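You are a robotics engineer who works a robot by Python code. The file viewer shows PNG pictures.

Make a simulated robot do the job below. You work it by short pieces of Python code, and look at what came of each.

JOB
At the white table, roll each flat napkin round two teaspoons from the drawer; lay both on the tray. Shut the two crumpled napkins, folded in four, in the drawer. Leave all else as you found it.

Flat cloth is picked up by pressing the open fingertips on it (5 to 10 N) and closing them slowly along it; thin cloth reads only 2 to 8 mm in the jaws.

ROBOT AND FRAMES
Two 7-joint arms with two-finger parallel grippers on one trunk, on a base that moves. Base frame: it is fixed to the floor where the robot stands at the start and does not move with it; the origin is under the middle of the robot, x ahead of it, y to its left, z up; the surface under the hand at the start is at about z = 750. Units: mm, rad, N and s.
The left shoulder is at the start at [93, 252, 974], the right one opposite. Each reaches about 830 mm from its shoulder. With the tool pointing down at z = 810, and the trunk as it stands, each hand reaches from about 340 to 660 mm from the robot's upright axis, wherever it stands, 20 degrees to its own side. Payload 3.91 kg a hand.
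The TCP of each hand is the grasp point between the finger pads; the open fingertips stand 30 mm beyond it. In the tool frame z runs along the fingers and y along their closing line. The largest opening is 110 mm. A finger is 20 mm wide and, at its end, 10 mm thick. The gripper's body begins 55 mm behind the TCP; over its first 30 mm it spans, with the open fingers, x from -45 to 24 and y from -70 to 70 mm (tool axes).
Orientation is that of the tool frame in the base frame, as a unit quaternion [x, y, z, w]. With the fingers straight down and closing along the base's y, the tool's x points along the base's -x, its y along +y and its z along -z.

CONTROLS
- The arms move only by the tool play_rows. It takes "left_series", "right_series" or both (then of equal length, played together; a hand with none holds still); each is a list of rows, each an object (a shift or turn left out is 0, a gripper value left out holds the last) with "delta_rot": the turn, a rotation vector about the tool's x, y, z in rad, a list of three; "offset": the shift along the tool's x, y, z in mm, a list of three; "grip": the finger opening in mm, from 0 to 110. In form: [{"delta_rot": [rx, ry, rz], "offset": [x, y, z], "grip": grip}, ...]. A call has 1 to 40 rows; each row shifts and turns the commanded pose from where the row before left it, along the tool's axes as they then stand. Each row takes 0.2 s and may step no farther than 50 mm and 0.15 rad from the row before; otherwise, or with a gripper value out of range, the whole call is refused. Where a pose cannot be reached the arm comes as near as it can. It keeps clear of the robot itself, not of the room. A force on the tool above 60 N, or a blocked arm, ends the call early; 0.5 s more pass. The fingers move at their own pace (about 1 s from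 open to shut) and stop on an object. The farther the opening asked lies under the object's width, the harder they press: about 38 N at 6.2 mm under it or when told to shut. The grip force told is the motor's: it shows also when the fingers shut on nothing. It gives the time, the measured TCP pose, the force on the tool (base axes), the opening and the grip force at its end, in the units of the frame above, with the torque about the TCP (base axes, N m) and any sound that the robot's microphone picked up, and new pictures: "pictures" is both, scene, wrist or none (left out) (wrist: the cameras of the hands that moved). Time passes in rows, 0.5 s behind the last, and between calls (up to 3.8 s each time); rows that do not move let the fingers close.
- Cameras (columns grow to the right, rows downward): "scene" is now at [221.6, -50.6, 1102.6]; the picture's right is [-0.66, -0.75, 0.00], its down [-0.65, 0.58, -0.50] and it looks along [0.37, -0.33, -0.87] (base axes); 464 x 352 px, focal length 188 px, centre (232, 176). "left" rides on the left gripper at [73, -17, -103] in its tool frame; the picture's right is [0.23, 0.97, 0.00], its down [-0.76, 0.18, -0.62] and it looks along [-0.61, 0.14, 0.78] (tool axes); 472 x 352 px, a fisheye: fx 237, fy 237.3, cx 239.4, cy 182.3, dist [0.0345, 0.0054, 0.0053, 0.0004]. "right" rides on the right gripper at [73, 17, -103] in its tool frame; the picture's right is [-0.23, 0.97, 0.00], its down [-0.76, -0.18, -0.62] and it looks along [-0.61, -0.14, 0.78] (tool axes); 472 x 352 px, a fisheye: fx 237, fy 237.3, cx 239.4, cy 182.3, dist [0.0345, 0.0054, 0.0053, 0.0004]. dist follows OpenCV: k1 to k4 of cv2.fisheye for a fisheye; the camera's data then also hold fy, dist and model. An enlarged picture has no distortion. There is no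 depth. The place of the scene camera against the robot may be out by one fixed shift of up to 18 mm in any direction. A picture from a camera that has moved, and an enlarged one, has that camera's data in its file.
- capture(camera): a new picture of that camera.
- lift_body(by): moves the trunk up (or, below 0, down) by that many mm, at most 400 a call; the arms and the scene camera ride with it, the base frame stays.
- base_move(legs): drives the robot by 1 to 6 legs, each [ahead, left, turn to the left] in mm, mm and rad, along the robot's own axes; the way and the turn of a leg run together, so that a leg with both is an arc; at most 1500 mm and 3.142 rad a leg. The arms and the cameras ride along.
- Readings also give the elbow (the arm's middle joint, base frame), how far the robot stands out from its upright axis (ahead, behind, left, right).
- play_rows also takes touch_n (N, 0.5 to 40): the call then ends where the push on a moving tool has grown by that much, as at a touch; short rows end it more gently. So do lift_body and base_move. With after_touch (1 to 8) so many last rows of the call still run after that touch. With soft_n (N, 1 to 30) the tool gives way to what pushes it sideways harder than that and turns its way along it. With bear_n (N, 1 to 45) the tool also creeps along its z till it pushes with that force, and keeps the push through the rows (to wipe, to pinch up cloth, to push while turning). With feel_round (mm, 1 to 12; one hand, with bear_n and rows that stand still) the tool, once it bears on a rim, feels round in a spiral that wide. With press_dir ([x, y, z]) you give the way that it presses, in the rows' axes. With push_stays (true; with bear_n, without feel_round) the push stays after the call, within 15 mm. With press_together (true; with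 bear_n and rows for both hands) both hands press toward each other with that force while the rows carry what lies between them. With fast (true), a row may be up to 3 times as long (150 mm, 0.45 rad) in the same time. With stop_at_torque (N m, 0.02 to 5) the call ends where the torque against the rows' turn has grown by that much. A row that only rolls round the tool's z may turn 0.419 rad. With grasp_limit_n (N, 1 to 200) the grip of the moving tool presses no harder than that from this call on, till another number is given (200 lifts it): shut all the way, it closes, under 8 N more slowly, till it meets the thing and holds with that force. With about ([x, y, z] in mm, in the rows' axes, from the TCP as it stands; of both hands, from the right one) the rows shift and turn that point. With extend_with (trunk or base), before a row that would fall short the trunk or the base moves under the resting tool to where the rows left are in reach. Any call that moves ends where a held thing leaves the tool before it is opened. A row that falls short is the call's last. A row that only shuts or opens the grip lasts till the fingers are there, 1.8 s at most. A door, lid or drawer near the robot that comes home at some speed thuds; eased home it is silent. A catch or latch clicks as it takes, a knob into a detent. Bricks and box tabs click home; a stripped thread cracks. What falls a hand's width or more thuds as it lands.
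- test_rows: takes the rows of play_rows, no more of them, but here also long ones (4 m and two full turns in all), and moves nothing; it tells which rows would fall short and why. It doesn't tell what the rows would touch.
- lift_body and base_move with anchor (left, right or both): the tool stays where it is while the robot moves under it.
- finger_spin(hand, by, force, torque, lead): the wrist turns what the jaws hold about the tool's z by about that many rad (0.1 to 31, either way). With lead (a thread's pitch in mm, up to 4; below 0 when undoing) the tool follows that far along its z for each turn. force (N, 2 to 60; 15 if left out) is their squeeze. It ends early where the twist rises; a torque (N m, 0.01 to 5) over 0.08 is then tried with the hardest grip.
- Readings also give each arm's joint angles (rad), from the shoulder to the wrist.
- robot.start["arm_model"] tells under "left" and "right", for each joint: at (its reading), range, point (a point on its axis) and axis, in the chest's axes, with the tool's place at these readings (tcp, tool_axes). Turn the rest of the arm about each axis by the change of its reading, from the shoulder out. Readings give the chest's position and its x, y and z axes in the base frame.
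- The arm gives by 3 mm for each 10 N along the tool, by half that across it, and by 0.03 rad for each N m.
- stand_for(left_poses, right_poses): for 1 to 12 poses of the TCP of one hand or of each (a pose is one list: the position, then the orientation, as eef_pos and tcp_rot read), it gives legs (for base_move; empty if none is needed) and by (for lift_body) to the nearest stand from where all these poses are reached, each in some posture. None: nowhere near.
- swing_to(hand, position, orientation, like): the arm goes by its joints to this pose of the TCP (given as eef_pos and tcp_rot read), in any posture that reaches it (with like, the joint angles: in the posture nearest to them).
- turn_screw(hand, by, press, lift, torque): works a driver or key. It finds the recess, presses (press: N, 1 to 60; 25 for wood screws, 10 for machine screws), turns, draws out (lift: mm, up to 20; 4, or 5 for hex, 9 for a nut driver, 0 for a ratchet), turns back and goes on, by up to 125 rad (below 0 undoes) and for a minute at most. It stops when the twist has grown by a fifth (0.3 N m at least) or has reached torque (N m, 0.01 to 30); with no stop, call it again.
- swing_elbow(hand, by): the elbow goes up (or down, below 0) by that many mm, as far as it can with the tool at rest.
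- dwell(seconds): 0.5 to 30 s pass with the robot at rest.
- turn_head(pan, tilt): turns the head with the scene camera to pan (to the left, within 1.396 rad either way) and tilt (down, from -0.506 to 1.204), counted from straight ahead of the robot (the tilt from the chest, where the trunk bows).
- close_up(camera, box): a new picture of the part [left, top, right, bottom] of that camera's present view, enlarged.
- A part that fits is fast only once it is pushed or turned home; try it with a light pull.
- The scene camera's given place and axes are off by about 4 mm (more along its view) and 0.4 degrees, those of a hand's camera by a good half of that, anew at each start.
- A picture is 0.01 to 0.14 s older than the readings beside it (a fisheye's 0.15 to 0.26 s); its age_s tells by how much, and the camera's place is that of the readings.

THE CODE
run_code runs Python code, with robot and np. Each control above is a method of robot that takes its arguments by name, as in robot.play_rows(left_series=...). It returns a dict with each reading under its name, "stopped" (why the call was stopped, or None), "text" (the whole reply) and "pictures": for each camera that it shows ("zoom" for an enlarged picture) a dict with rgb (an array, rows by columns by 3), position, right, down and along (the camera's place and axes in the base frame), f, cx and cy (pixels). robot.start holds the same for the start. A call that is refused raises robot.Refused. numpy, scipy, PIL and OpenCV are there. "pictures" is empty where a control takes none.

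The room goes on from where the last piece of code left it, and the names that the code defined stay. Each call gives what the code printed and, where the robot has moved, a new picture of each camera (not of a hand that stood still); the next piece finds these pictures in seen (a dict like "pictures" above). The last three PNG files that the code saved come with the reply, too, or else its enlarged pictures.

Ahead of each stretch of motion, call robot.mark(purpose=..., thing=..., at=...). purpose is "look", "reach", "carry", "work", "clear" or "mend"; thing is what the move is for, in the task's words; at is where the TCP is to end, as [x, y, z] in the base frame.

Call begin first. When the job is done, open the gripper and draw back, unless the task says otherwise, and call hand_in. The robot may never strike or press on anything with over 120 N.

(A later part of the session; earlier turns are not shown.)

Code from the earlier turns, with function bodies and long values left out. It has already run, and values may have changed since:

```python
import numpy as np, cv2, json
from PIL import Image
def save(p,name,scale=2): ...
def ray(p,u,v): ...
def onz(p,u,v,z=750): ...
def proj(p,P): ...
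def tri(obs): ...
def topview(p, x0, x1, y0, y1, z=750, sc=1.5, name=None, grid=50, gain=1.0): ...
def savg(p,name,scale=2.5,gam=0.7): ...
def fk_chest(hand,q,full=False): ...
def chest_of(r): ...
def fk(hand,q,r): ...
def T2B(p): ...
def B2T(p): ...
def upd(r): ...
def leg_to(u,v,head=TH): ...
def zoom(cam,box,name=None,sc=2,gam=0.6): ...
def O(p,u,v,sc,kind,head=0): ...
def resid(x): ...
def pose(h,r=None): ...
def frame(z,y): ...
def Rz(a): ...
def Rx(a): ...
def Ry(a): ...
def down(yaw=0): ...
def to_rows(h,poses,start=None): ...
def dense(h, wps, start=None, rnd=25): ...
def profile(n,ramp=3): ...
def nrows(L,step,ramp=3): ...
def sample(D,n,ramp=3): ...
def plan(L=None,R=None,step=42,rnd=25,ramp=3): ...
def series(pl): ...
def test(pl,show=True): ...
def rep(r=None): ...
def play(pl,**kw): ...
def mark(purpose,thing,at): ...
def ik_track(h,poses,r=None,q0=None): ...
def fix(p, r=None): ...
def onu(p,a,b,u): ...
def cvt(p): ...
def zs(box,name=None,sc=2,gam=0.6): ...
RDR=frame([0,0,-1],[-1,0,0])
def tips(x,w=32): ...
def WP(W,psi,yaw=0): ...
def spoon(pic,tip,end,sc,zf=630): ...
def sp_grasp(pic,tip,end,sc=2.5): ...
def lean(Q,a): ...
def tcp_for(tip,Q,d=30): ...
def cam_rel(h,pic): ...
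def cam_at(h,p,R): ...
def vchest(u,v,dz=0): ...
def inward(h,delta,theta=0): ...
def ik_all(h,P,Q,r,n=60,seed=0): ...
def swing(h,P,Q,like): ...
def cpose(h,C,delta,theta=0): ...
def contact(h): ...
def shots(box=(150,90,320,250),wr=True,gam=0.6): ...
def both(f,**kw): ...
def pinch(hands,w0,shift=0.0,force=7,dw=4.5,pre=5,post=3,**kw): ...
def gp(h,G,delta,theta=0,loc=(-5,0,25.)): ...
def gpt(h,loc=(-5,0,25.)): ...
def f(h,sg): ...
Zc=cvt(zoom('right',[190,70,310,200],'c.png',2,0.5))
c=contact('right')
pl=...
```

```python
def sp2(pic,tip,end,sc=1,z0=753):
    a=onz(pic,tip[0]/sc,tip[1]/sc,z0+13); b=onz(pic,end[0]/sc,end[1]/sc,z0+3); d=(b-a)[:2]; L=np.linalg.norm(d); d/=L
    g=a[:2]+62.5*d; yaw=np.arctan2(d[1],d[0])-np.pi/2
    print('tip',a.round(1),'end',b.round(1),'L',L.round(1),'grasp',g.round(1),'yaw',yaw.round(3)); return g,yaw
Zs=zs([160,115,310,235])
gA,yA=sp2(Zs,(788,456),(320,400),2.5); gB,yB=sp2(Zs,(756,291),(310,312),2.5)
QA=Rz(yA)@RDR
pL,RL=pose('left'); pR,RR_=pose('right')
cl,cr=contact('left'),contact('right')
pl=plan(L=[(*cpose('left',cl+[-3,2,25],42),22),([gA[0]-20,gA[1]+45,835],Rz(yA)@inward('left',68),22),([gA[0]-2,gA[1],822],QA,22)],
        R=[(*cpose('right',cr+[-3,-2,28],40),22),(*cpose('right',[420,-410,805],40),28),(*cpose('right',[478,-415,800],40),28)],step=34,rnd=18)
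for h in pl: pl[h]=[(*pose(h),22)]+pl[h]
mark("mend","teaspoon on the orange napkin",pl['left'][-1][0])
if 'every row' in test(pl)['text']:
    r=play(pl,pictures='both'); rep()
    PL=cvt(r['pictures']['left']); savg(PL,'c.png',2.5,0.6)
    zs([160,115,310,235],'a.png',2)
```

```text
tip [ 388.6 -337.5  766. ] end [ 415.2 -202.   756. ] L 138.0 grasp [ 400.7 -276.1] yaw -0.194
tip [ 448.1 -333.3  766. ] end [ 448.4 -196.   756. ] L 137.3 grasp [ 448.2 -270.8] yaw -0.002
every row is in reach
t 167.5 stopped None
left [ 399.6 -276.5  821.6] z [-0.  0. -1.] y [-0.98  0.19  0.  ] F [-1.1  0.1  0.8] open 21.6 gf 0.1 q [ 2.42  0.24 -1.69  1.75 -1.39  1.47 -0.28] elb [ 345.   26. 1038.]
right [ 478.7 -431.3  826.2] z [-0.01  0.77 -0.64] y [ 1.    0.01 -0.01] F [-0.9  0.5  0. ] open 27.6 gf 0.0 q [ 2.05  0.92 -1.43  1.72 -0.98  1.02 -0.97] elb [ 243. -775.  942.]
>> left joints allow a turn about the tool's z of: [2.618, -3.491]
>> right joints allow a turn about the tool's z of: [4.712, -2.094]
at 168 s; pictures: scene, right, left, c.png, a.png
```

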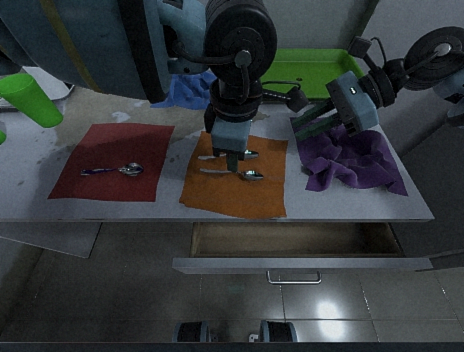

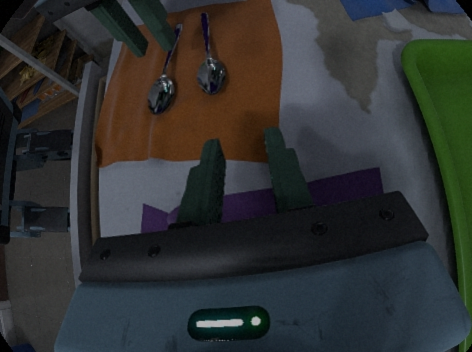

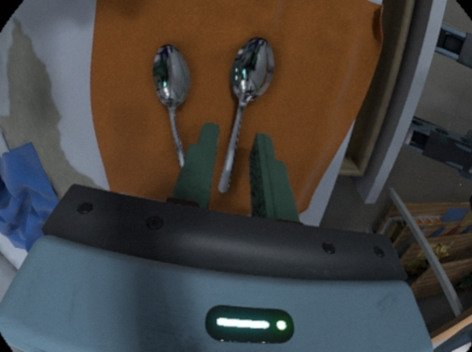

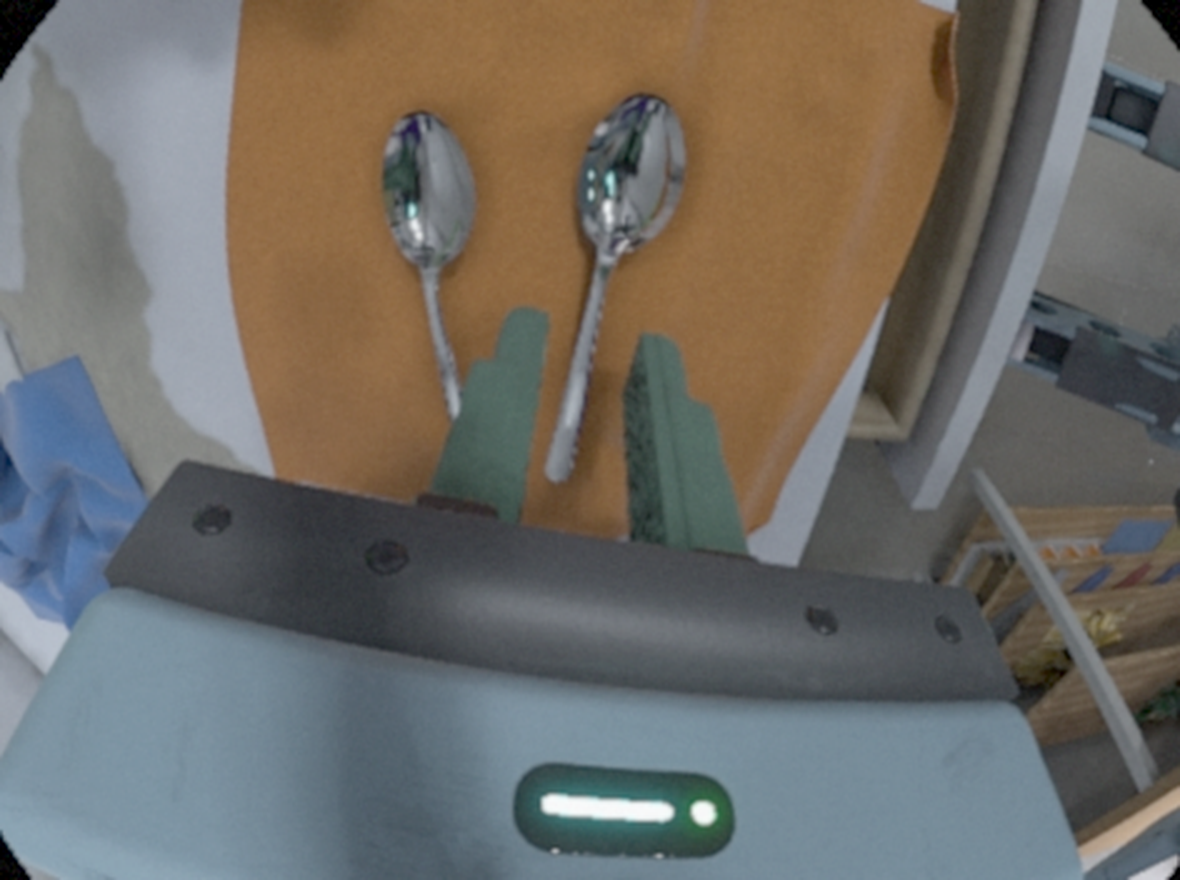

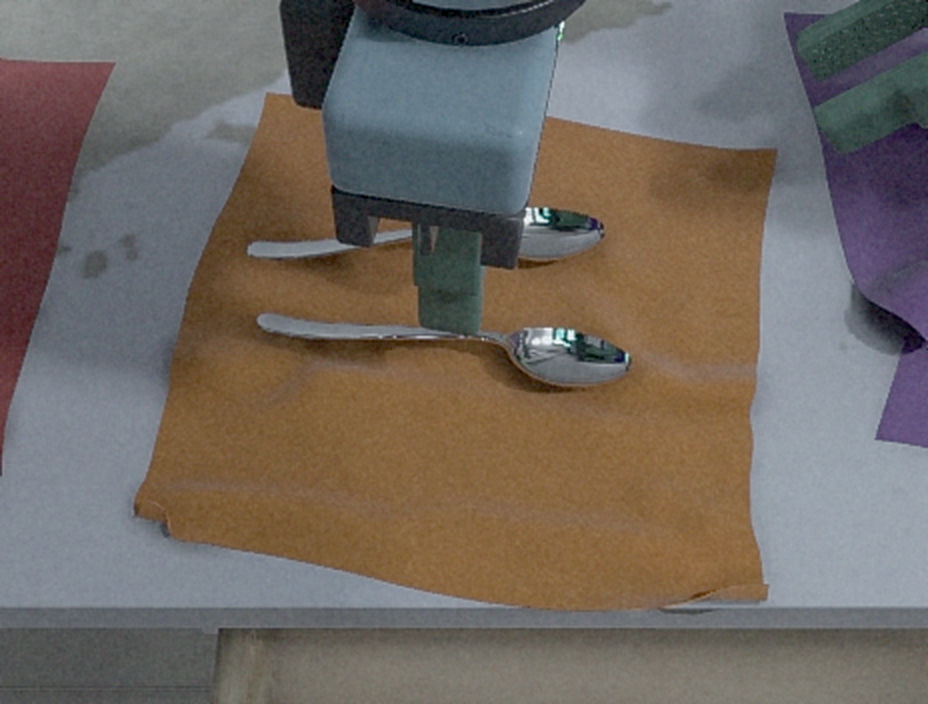

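```python
gA2,yA2=sp2(PL,(646,95),(555,483),2.5)
tB=onz(PL,418/2.5,112/2.5,766); nB=onz(PL,430/2.5,270/2.5,766); hB=onz(PL,455/2.5,410/2.5,760); print(tB,nB,hB)
gB2=gB+(gA2-gA); yB2=yB+(yA2-yA); print(gB2,yB2)
QA=Rz(yA2)@RDR; QB=Rz(yB2)@RDR
mark("mend","teaspoon on the orange napkin",[*gA2,787.5])
r=play(plan(L=[([*gA2,787.5],QA,20)],step=16))
r=upd(robot.play_rows(left_series=[{'grip':0}])); rep()
if 3<r['left_opening']<8:
    p,R=pose('left')
    mark("mend","teaspoon into the other one",[*gB2,808])
    r=play(plan(L=[(p+[0,0,26],R),([gB2[0],gB2[1],814],QB),([gB2[0],gB2[1],807],QB)],step=20,rnd=12),pictures='both'); rep()
    savg(r['pictures']['left'],'c.png',2,0.6)
    zoom('right',[130,0,260,130],'b.png',2)
    zs([185,125,285,200],'a.png',2)
```

```text
tip [ 390.4 -340.3  766. ] end [ 414.  -202.8  756. ] L 139.6 grasp [ 400.9 -278.7] yaw -0.17
[ 448.30519713 -336.14156007  766.        ] [ 448.71915015 -291.27930821  766.        ] [ 447.66800373 -238.30280822  760.        ]
[ 448.5048928  -273.42158709] 0.0214493825943034
t 169.1 stopped None
left [ 400.  -278.2  787. ] z [ 0. -0. -1.] y [-0.99  0.17 -0.  ] F [-1.   0.2  1.7] open 4.2 gf 37.9 q [ 2.37  0.24 -1.73  1.76 -1.45  1.42 -0.24] elb [ 349.   24. 1019.]
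right [ 478.4 -431.1  826.3] z [-0.01  0.77 -0.64] y [ 1.    0.01 -0.01] F [-0.8  0.7 -0.1] open 27.6 gf 0.0 q [ 2.05  0.92 -1.43  1.72 -0.98  1.02 -0.97] elb [ 243. -775.  942.]
>> left joints allow a turn about the tool's z of: [2.618, -3.316]
t 171.2 stopped None
left [ 448.6 -274.1  807.8] z [ 0.01  0.01 -1.  ] y [-1.   -0.02 -0.01] F [-1.   0.   0.8] open 4.2 gf 38.0 q [ 2.4   0.22 -1.73  1.58 -1.4   1.46 -0.21] elb [ 349.   16. 1029.]
right [ 478.5 -431.1  825.9] z [-0.01  0.77 -0.64] y [ 1.    0.01 -0.01] F [-0.9  0.6  0.1] open 27.6 gf 0.1 q [ 2.05  0.92 -1.43  1.72 -0.98  1.02 -0.97] elb [ 243. -775.  942.]
>> left joints allow a turn about the tool's z of: [2.793, -3.491]
at 171 s; pictures: scene, left, c.png, b.png, a.png
```

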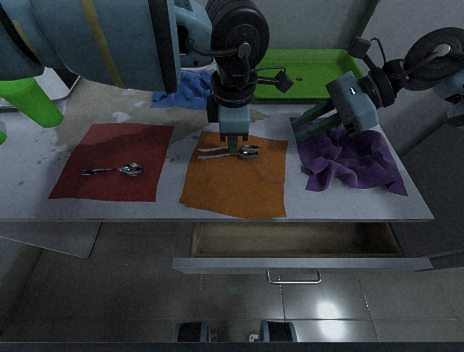

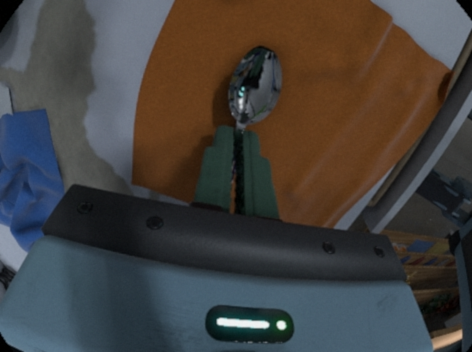

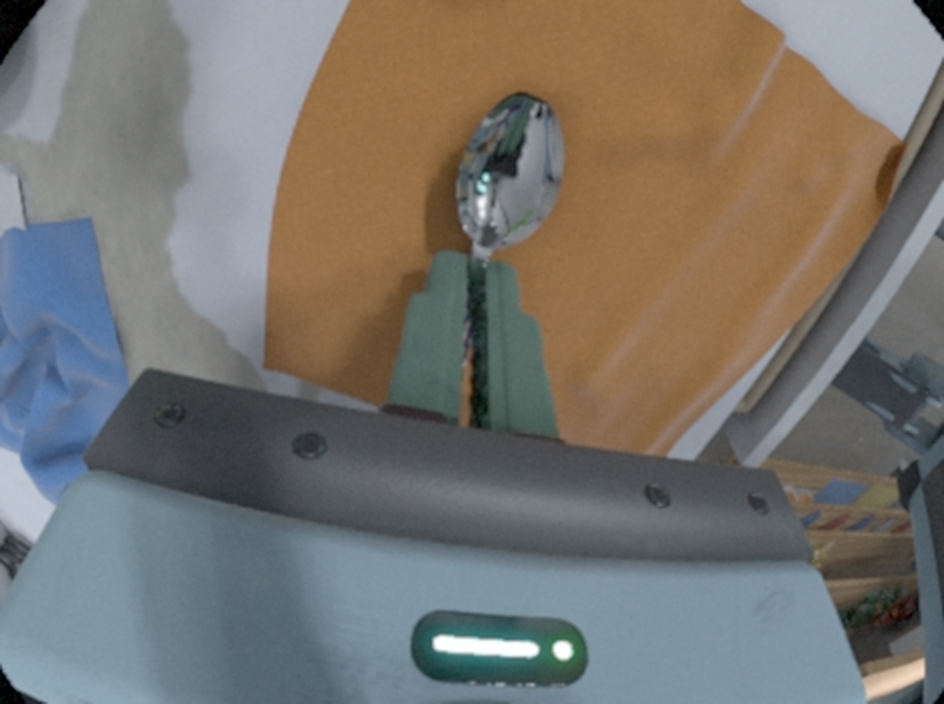

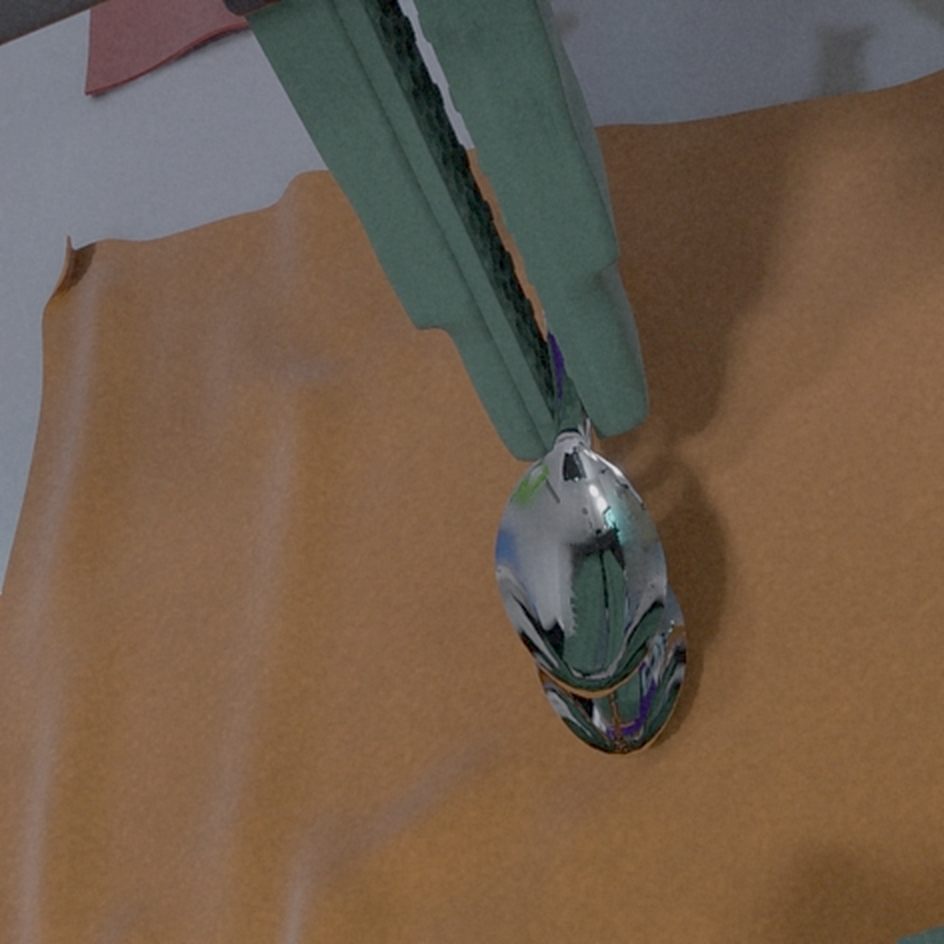

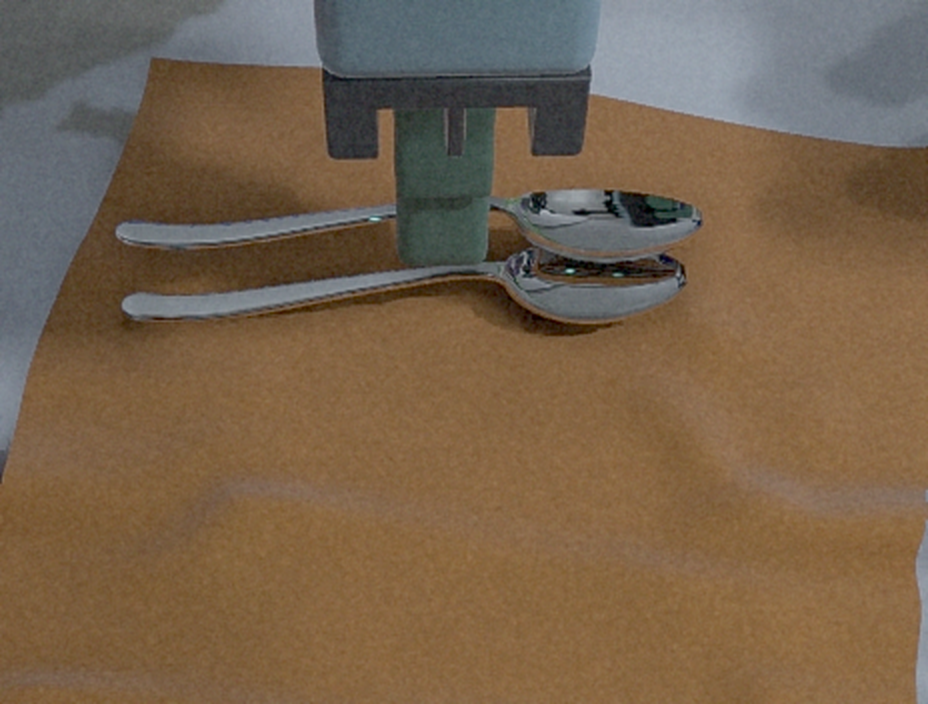

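```python
p,R=pose('left')
r=play({'left':[(np.array([gB2[0]-1,gB2[1]-0.3,z]),QB) for z in (803,800,798,796,794,792,790)]},touch_n=2); rep()
p,R=pose('left')
r=play({'left':[(p,R,12),(p,R,20)]})
def cpy(h,C,delta,theta=0,yaw=0):
    Q=Rz(yaw)@inward(h,delta,theta); return (np.array(C,float)-Q@np.array([-10,0,30.]),Q)
YW=-0.16
pl=plan(L=[(p+[0,0,26],R,24),(*cpy('left',[505,-222,795],55,0,YW),30),(*cpy('left',[513,-219,778],40,0,YW),30),(*cpy('left',[513,-219,759],40,0,YW),30)],
        R=[(*cpy('right',[482,-390,785],40,0,YW),30),(*cpy('right',[483,-382,772],40,0,YW),30),(*cpy('right',[483,-382,759],40,0,YW),30)],step=28,rnd=14)
mark("reach","orange napkin's far hem",pl['right'][-1][0])
if 'every row' in test(pl)['text']:
    r=play(pl); rep(); print(contact('left'),contact('right'))
    shots((160,105,320,225))
```

```text
t 172.8 stopped stopped in row 6 (left hand): the force on the tool changed by as much as was asked; the commanded pose now lies on the row's line, as far along as the tool got
left [ 447.6 -273.4  795.9] z [-0.01 -0.   -1.  ] y [-1.   -0.03  0.01] F [-0.2 -0.   0.3] open 4.2 gf 38.1 q [ 2.37  0.22 -1.73  1.58 -1.41  1.44 -0.21] elb [ 349.   17. 1021.]
right [ 478.4 -431.1  826.2] z [-0.01  0.77 -0.64] y [ 1.    0.01 -0.01] F [-0.9  0.5  0. ] open 27.6 gf 0.0 q [ 2.05  0.92 -1.43  1.72 -0.98  1.02 -0.97] elb [ 243. -775.  942.]
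>> left joints allow a turn about the tool's z of: [2.793, -3.491]
>> stopped in row 6 (left hand): the force on the tool changed by as much as was asked; the commanded pose now lies on the row's line, as far along as the tool got
every row is in reach
t 177.3 stopped None
left [ 516.3 -202.3  785.4] z [-0.13 -0.75 -0.64] y [-0.99  0.17 -0.  ] F [ 0.3  0.7 -0.1] open 30.2 gf 0.0 q [ 1.94  0.6  -1.33  1.42 -1.05  1.14 -1.11] elb [303. 139. 902.]
right [ 480.4 -398.3  786.2] z [ 0.12  0.76 -0.64] y [ 0.99 -0.16  0.  ] F [-0.9  0.6  0.2] open 30.6 gf 0.1 q [ 2.01  0.89 -1.5   1.81 -1.18  0.78 -0.74] elb [ 248. -768.  930.]
>> left joints allow a turn about the tool's z of: [1.92, -4.887]
>> right joints allow a turn about the tool's z of: [4.712, -2.269]
[ 513.63567373 -218.61708173  758.42858509] [ 482.989681   -381.88564085  759.32571932]
at 177 s; pictures: scene, right, left, a.png, b.png
```

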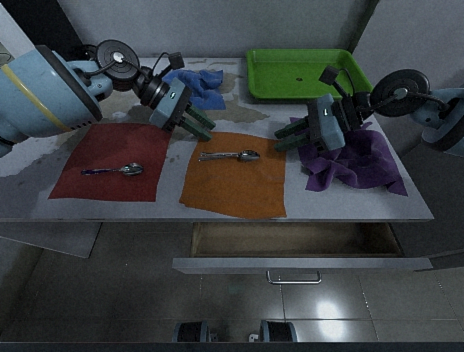

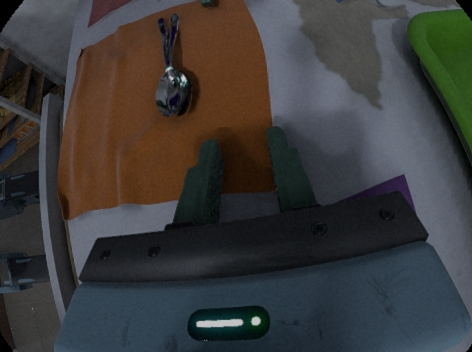

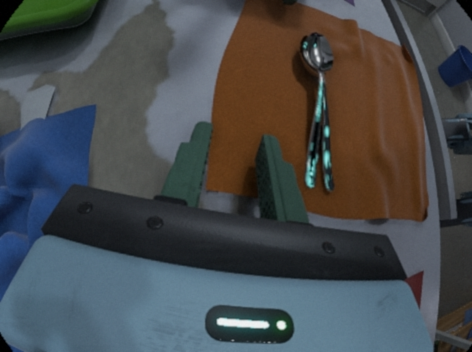

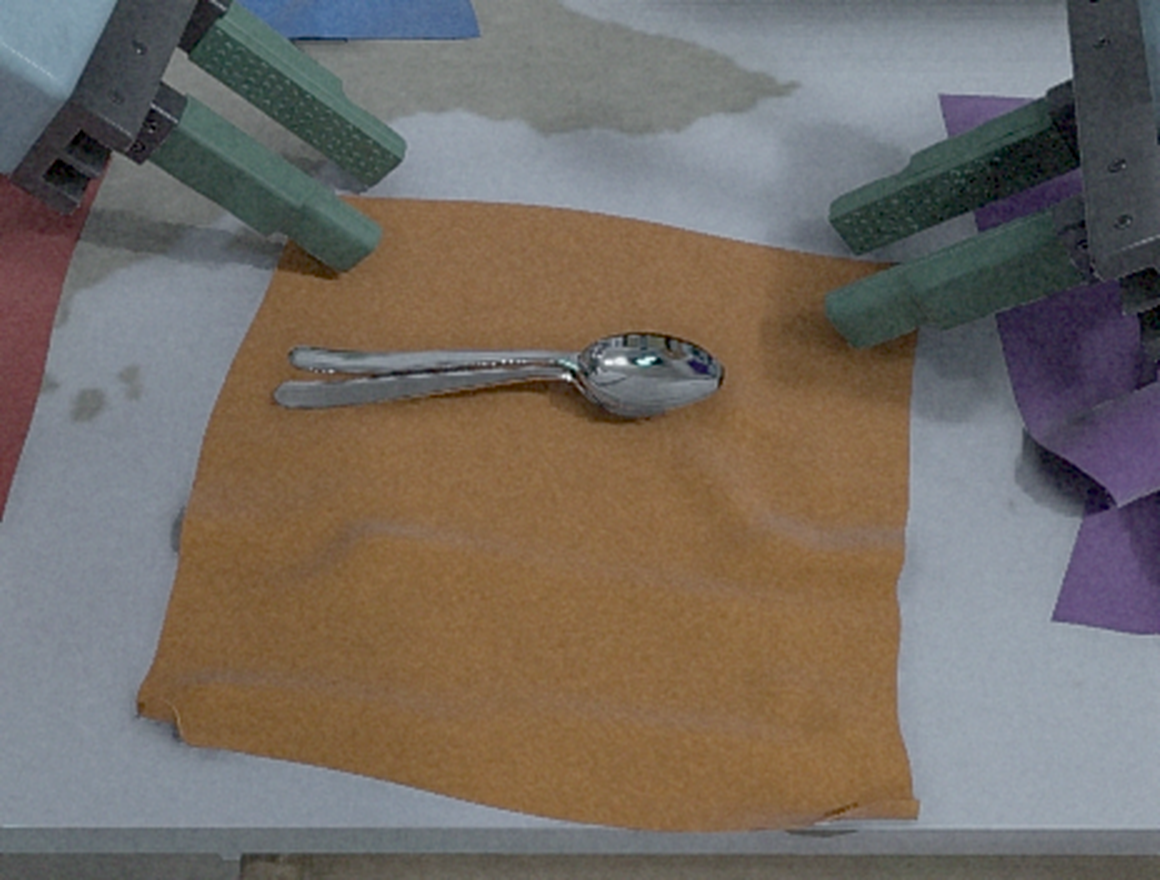

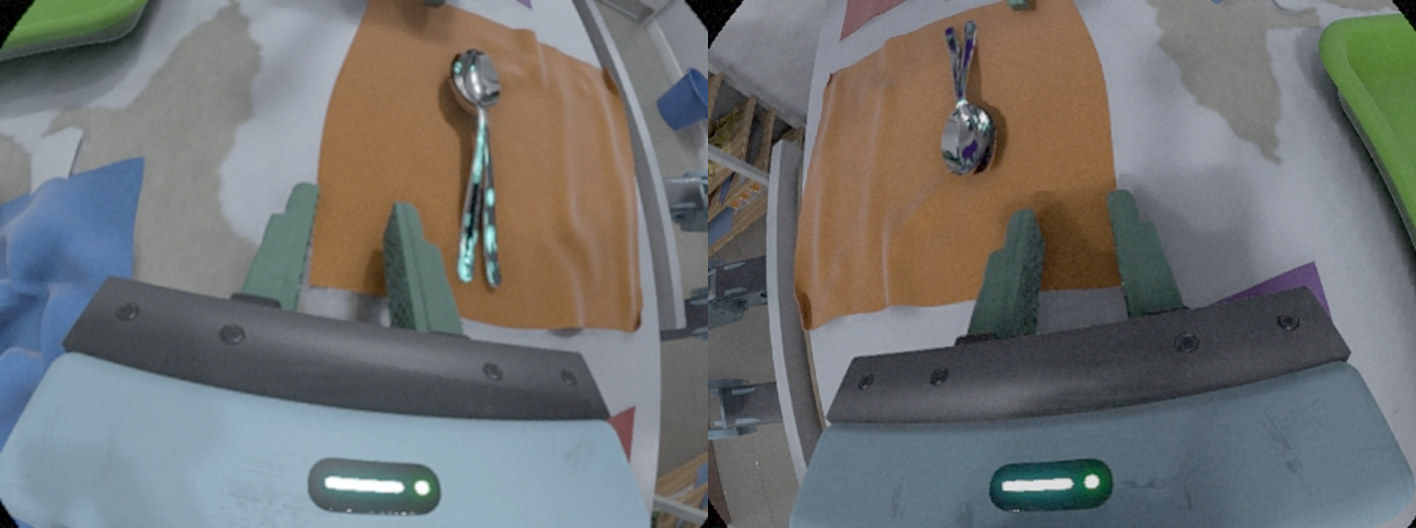

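```python
def capw(h): return cvt(robot.capture(camera=h)['pictures'][h])
PL=capw('left');PR=capw('right')
for h,pic,pts in (('left',PL,[(318/1.5,190/1.5),(310/1.5,286/1.5)]),('right',PR,[((1117-708)/1.5,180/1.5),((1120-708)/1.5,286/1.5)])):
    p,R=pose(h); c=contact(h); n=Rz(YW)@np.array([1,0,0.])
    print(h,[round(float((onz(pic,a,b,754.5)-c)@n),1) for a,b in pts])
n=Rz(YW)@np.array([1,0,0.])
mark("work","orange napkin's far hem",pose('right')[0]-10*n)
pl={h:[(pose(h)[0]-3.0*n+[0,0,-1.5],pose(h)[1],30)] for h in ('left','right')}
r=play(pl)
r=pinch(['left','right'],30,shift={'left':-11*n,'right':-11*n},force=5,pre=4,dw=6,post=2,grasp_limit_n=14); rep(); print(contact('left'),contact('right'))
shots((160,105,320,225))
```

```text
left [20.0, 15.8]
right [24.8, 17.0]
t 180.6 stopped None
left [ 501.9 -200.5  781.8] z [-0.12 -0.76 -0.64] y [-0.99  0.16 -0.  ] F [-0.4  0.5  5.7] open 1.6 gf 38.0 q [ 1.94  0.64 -1.36  1.5  -1.05  1.09 -1.08] elb [296. 150. 903.]
right [ 466.9 -396.2  781. ] z [ 0.13  0.76 -0.64] y [ 0.99 -0.17  0.  ] F [0.1 0.8 4.9] open 7.6 gf 12.2 q [ 2.    0.91 -1.51  1.87 -1.22  0.74 -0.69] elb [ 243. -774.  927.]
>> left joints allow a turn about the tool's z of: [1.92, -4.887]
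>> right joints allow a turn about the tool's z of: [4.712, -2.269]
[ 499.30765656 -216.90340371  754.87010462] [ 469.70851259 -379.64001663  754.19216418]
at 181 s; pictures: scene, right, left, a.png, b.png
```

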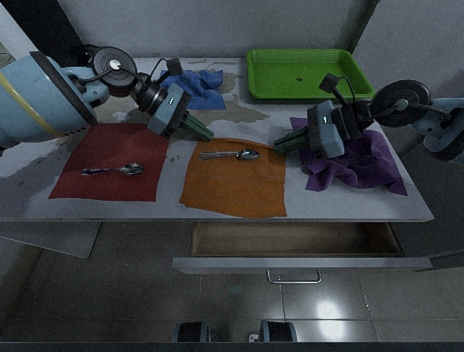

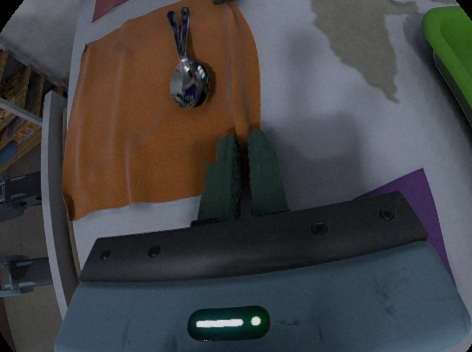

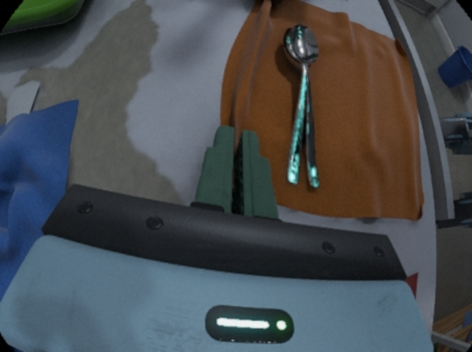

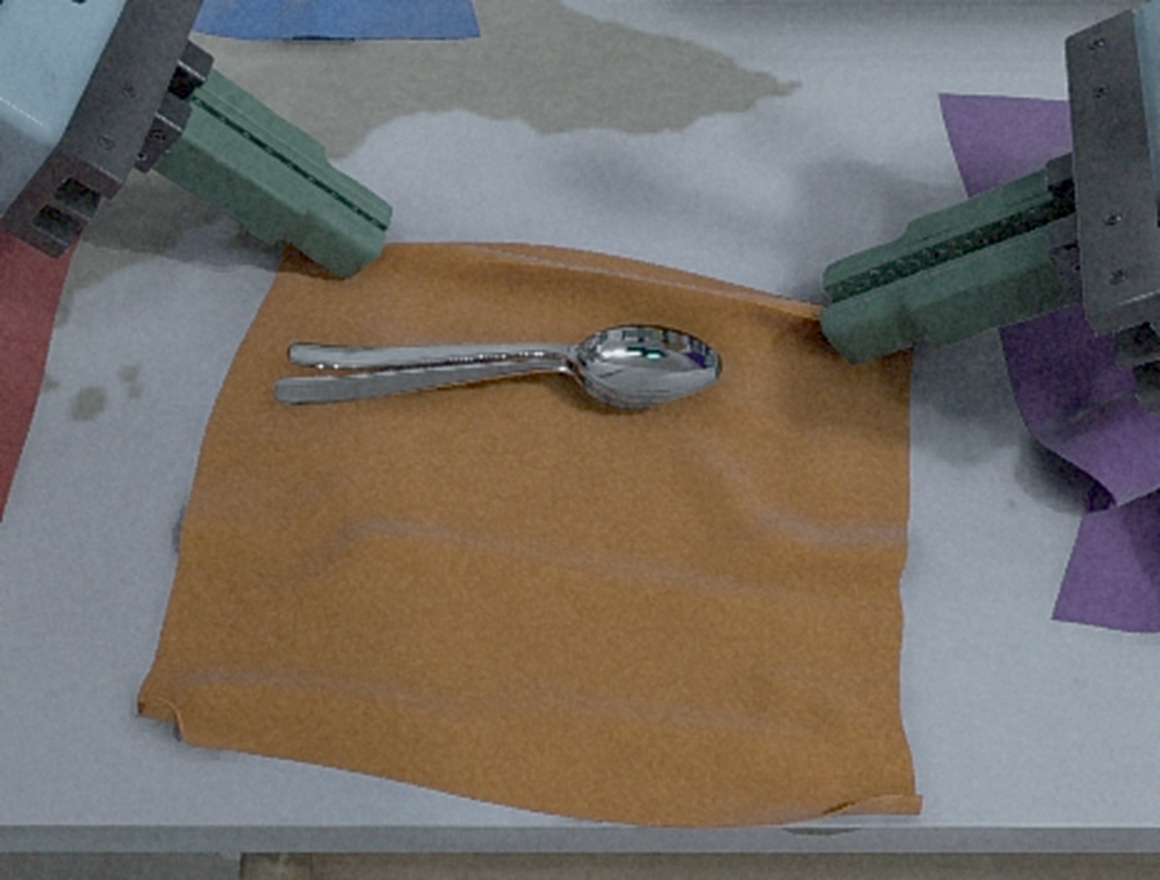

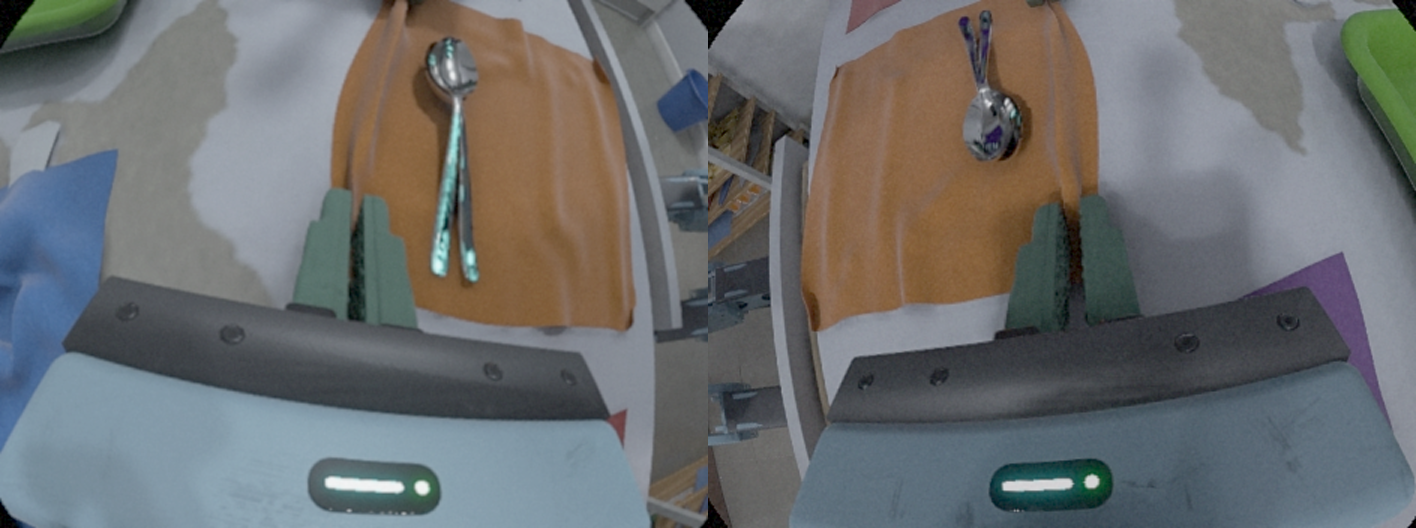

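```python
VC=-279; HW=82.6
cl,cr=contact('left'),contact('right')
pl=plan(L=[(*cpy('left',cl+[2,2,5],40,0,YW),0),(*cpy('left',[520,VC+HW,760],40,0,0),0)],R=[(*cpy('right',cr+[4,1,5],40,0,YW),0),(*cpy('right',[521,VC-HW,760],40,0,0),0)],step=14,rnd=6)
mark("work","orange napkin, drawn square",pl['right'][-1][0])
r=play(pl); rep()
Zs=zs([160,105,320,225]); topview(Zs,300,570,-430,-140,z=756,sc=3.6,gain=1.7,name='c.png',grid=25)
```

```text
t 182.4 stopped None
left [ 520.3 -179.8  784.9] z [-0.01 -0.77 -0.64] y [-1.    0.01  0.  ] F [0.  0.3 0.1] open 1.8 gf 16.1 q [ 1.94  0.7  -1.36  1.52 -1.09  1.01 -0.97] elb [286. 167. 907.]
right [ 520.7 -377.2  783.9] z [-0.    0.76 -0.65] y [ 1.  0. -0.] F [-1.1  0.7  0. ] open 7.6 gf 12.3 q [ 1.99  0.7  -1.43  1.52 -1.05  0.98 -0.99] elb [ 287. -722.  917.]
>> left joints allow a turn about the tool's z of: [2.094, -4.712]
>> right joints allow a turn about the tool's z of: [4.712, -2.094]
at 182 s; pictures: scene, right, left, c.png
```

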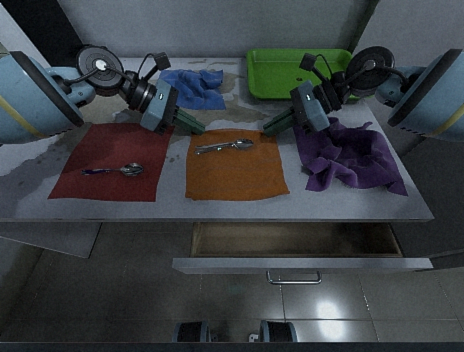

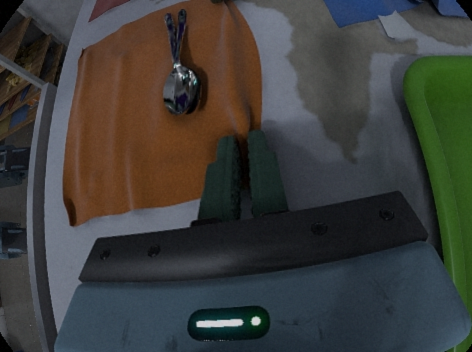

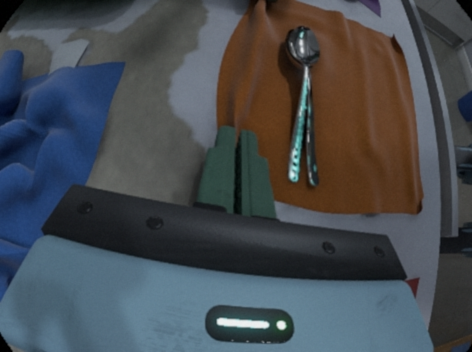

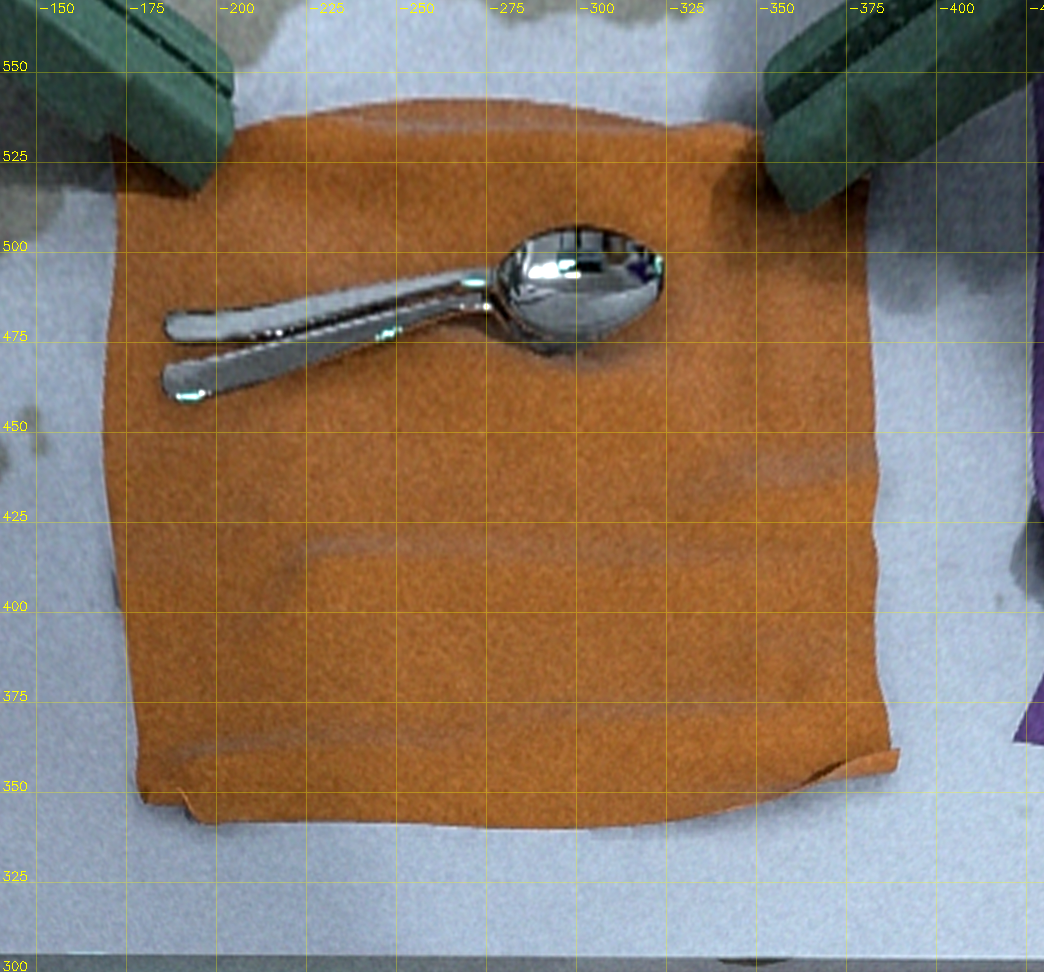

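```python
def f(h,sg): return [(*cpose(h,[515,VC+sg*HW,771],40,-5),0),(*cpose(h,[501,VC+sg*HW,780],40,-15),0),(*cpose(h,[481,VC+sg*HW,775],40,-25),0)]
pl=both(f,step=16,rnd=10)
mark("work","orange napkin over the teaspoons",pl['right'][-1][0])
def f2(h,sg): return [(*cpose(h,[478,VC+sg*HW,774],40,-22),18),(*cpose(h,[464,VC+sg*HW,768],40,-10),18),(*cpose(h,[440,VC+sg*HW,764],40,-3),18),(*cpose(h,[425,VC+sg*HW,782],40,0),30),(*cpose(h,[385,VC+sg*HW,790],40,0),30)]
if 'every row' in test(pl)['text']:
    r=play(pl); rep(); zs([165,115,305,215],'c.png',2)
    pl=both(f2,step=16,rnd=8)
    for h in pl: pl[h]=[(*pose(h),18)]+pl[h]
    if 'every row' in test(pl)['text']:
        r=play(pl); rep()
        shots((165,115,305,215))
```

```text
every row is in reach
t 185.2 stopped None
left [ 469.9 -179.9  799.2] z [ 0.27 -0.76 -0.59] y [-0.91 -0.   -0.42] F [-0.  -0.4  0.2] open 1.8 gf 15.7 q [ 1.95  0.91 -1.44  1.98 -1.52  0.64 -0.83] elb [242. 219. 918.]
right [ 469.9 -379.   799.2] z [ 0.26  0.77 -0.58] y [0.91 0.01 0.42] F [-0.6  0.7 -0.2] open 7.6 gf 12.2 q [ 2.    0.92 -1.5   1.97 -1.46  0.61 -0.88] elb [ 241. -776.  928.]
>> left joints allow a turn about the tool's z of: [2.094, -3.84]
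>> right joints allow a turn about the tool's z of: [5.76, -2.094]
every row is in reach
t 189.5 stopped None
left [ 384.8 -179.8  816.4] z [ 0.   -0.76 -0.65] y [-1.  0. -0.] F [ 0.1  0.4 -0.1] open 29.8 gf 0.0 q [ 1.97  0.97 -1.4   2.12 -1.26  0.84 -0.6 ] elb [229. 232. 929.]
right [ 384.8 -377.7  817. ] z [ 0.01  0.76 -0.65] y [ 1.   -0.01  0.01] F [-1.1  0.5  0. ] open 29.6 gf 0.1 q [ 2.05  0.98 -1.49  2.12 -1.23  0.8  -0.62] elb [ 228. -789.  944.]
>> left joints allow a turn about the tool's z of: [2.443, -4.538]
>> right joints allow a turn about the tool's z of: [4.538, -2.443]
at 189 s; pictures: scene, right, left, c.png, a.png, b.png
```

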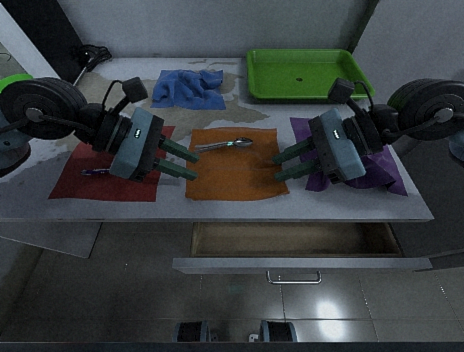

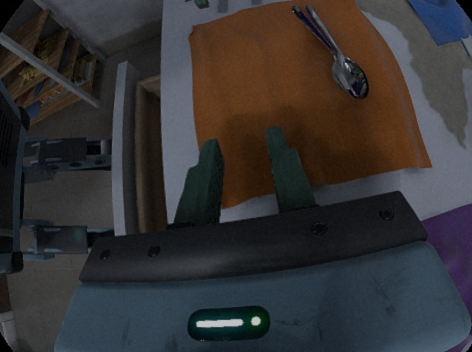

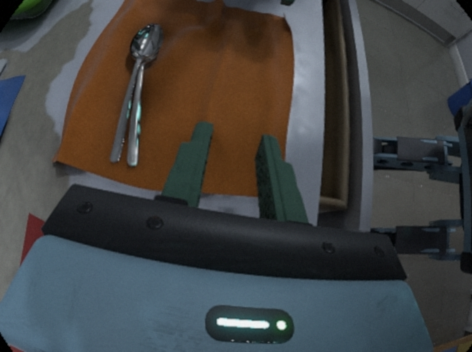

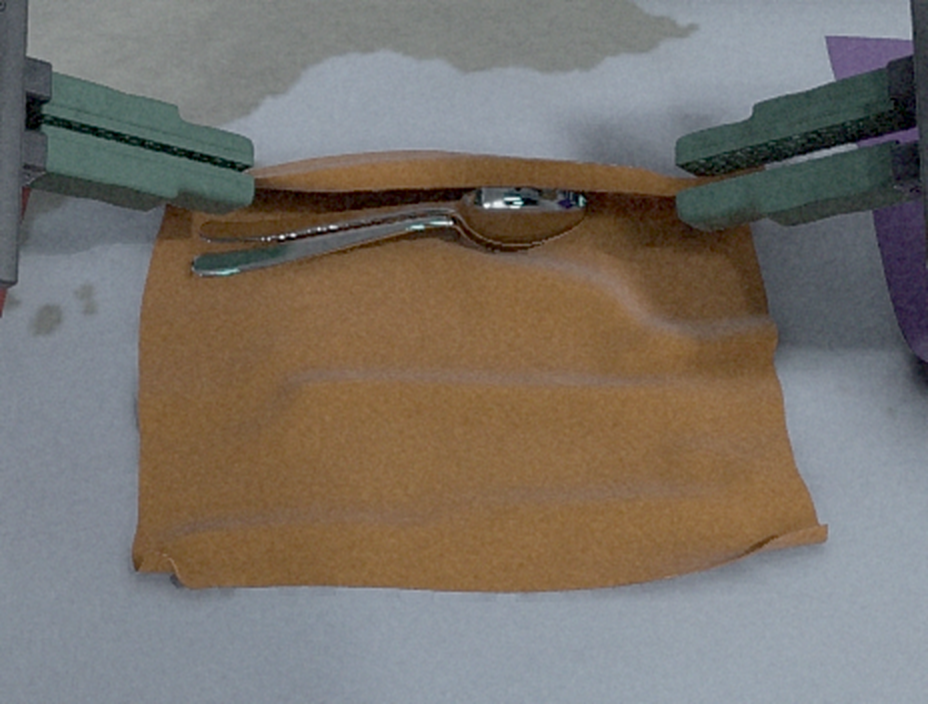

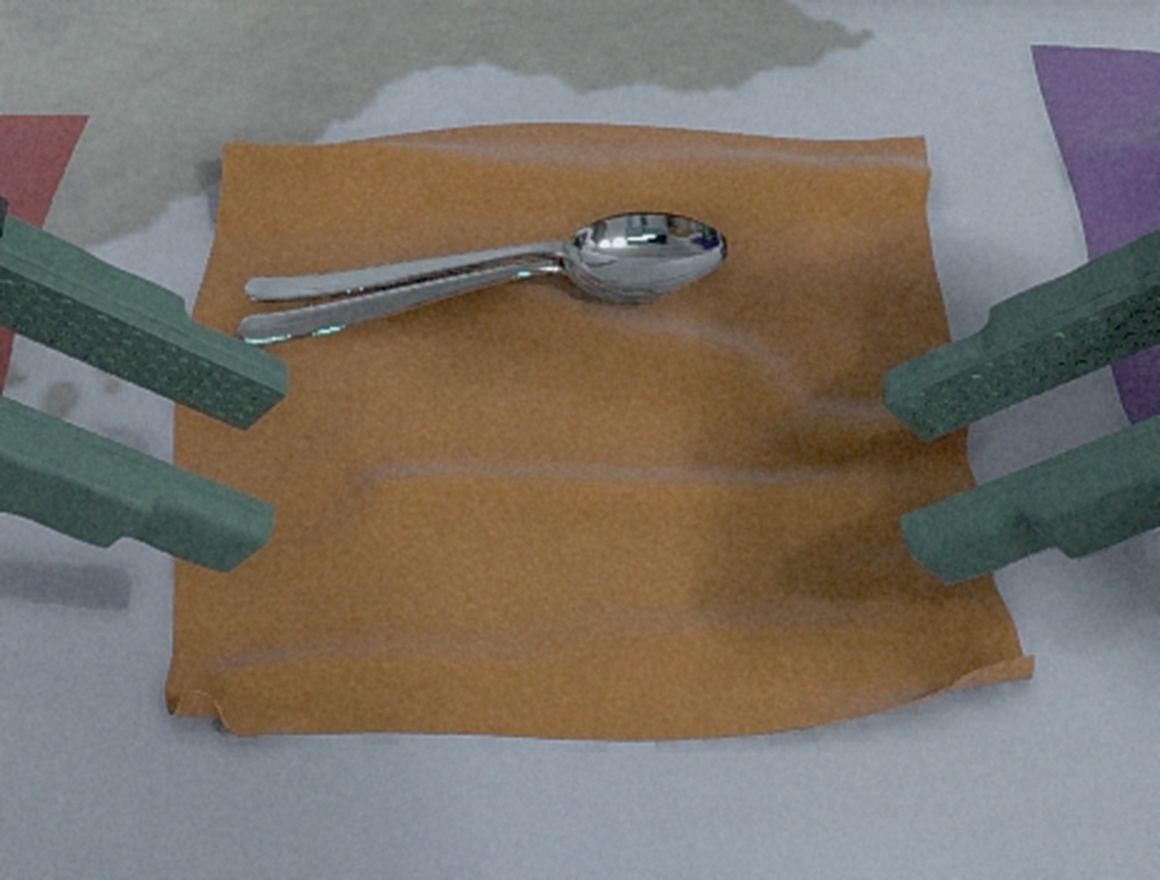

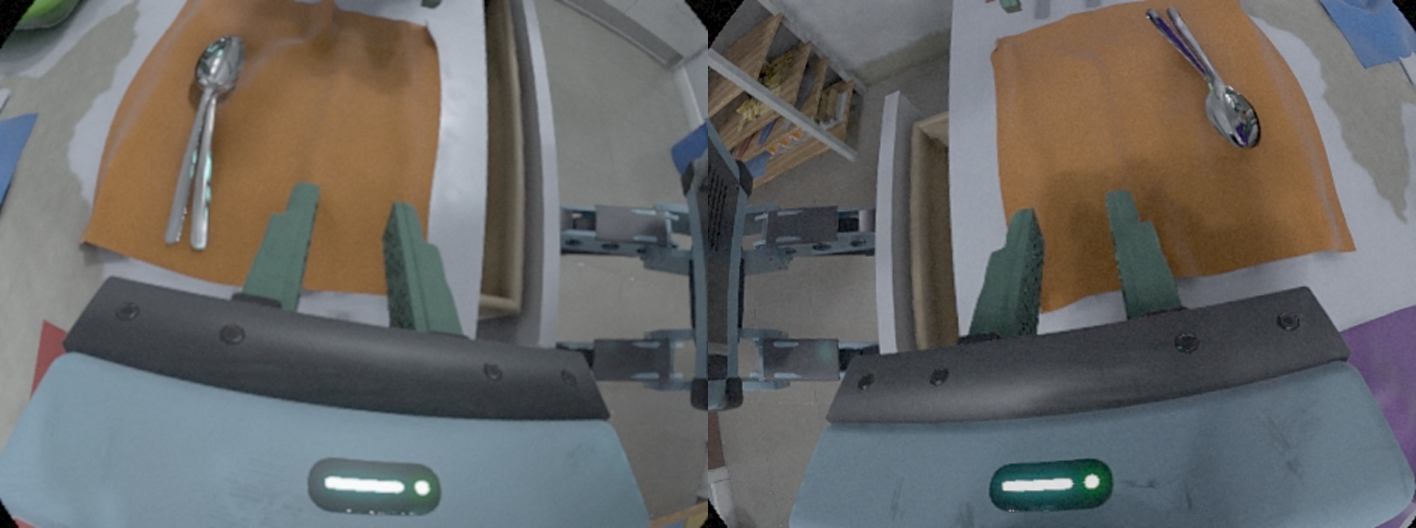

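```python
pl=both(lambda h,sg:[(*cpose(h,[440,VC+sg*HW,795],40),24),(*cpose(h,[532,VC+sg*HW,790],40),24),(*cpose(h,[535,VC+sg*HW,772],40),24)],step=30,rnd=14)
mark("mend","orange napkin's far hem",pl['right'][-1][0])
Zs=zs([160,105,320,225]); topview(Zs,440,570,-430,-140,z=756,sc=4,gain=1.7,name='c.png',grid=25)
r=play(pl); rep()
PL=capw('left');PR=capw('right')
a=topview(PL,480,580,-260,-150,z=755,sc=5,gain=1.4,grid=10); b=topview(PR,480,580,-410,-300,z=755,sc=5,gain=2,grid=10)
Image.fromarray(np.hstack([a,b])).save('a.png')
```

```text
t 191.7 stopped None
left [ 535.4 -180.   798.7] z [ 0.   -0.77 -0.64] y [-1.  0. -0.] F [0.  0.5 0.1] open 23.8 gf 0.1 q [ 1.97  0.67 -1.34  1.46 -1.08  1.04 -0.98] elb [294. 158. 913.]
right [ 535.4 -377.9  798. ] z [-0.    0.77 -0.64] y [ 1.   -0.   -0.01] F [-1.   0.6  0.2] open 24.4 gf 0.0 q [ 2.01  0.67 -1.41  1.45 -1.02  1.02 -1.01] elb [ 293. -715.  923.]
>> left joints allow a turn about the tool's z of: [2.094, -4.712]
>> right joints allow a turn about the tool's z of: [4.712, -2.094]
at 192 s; pictures: scene, right, left, c.png, a.png
```

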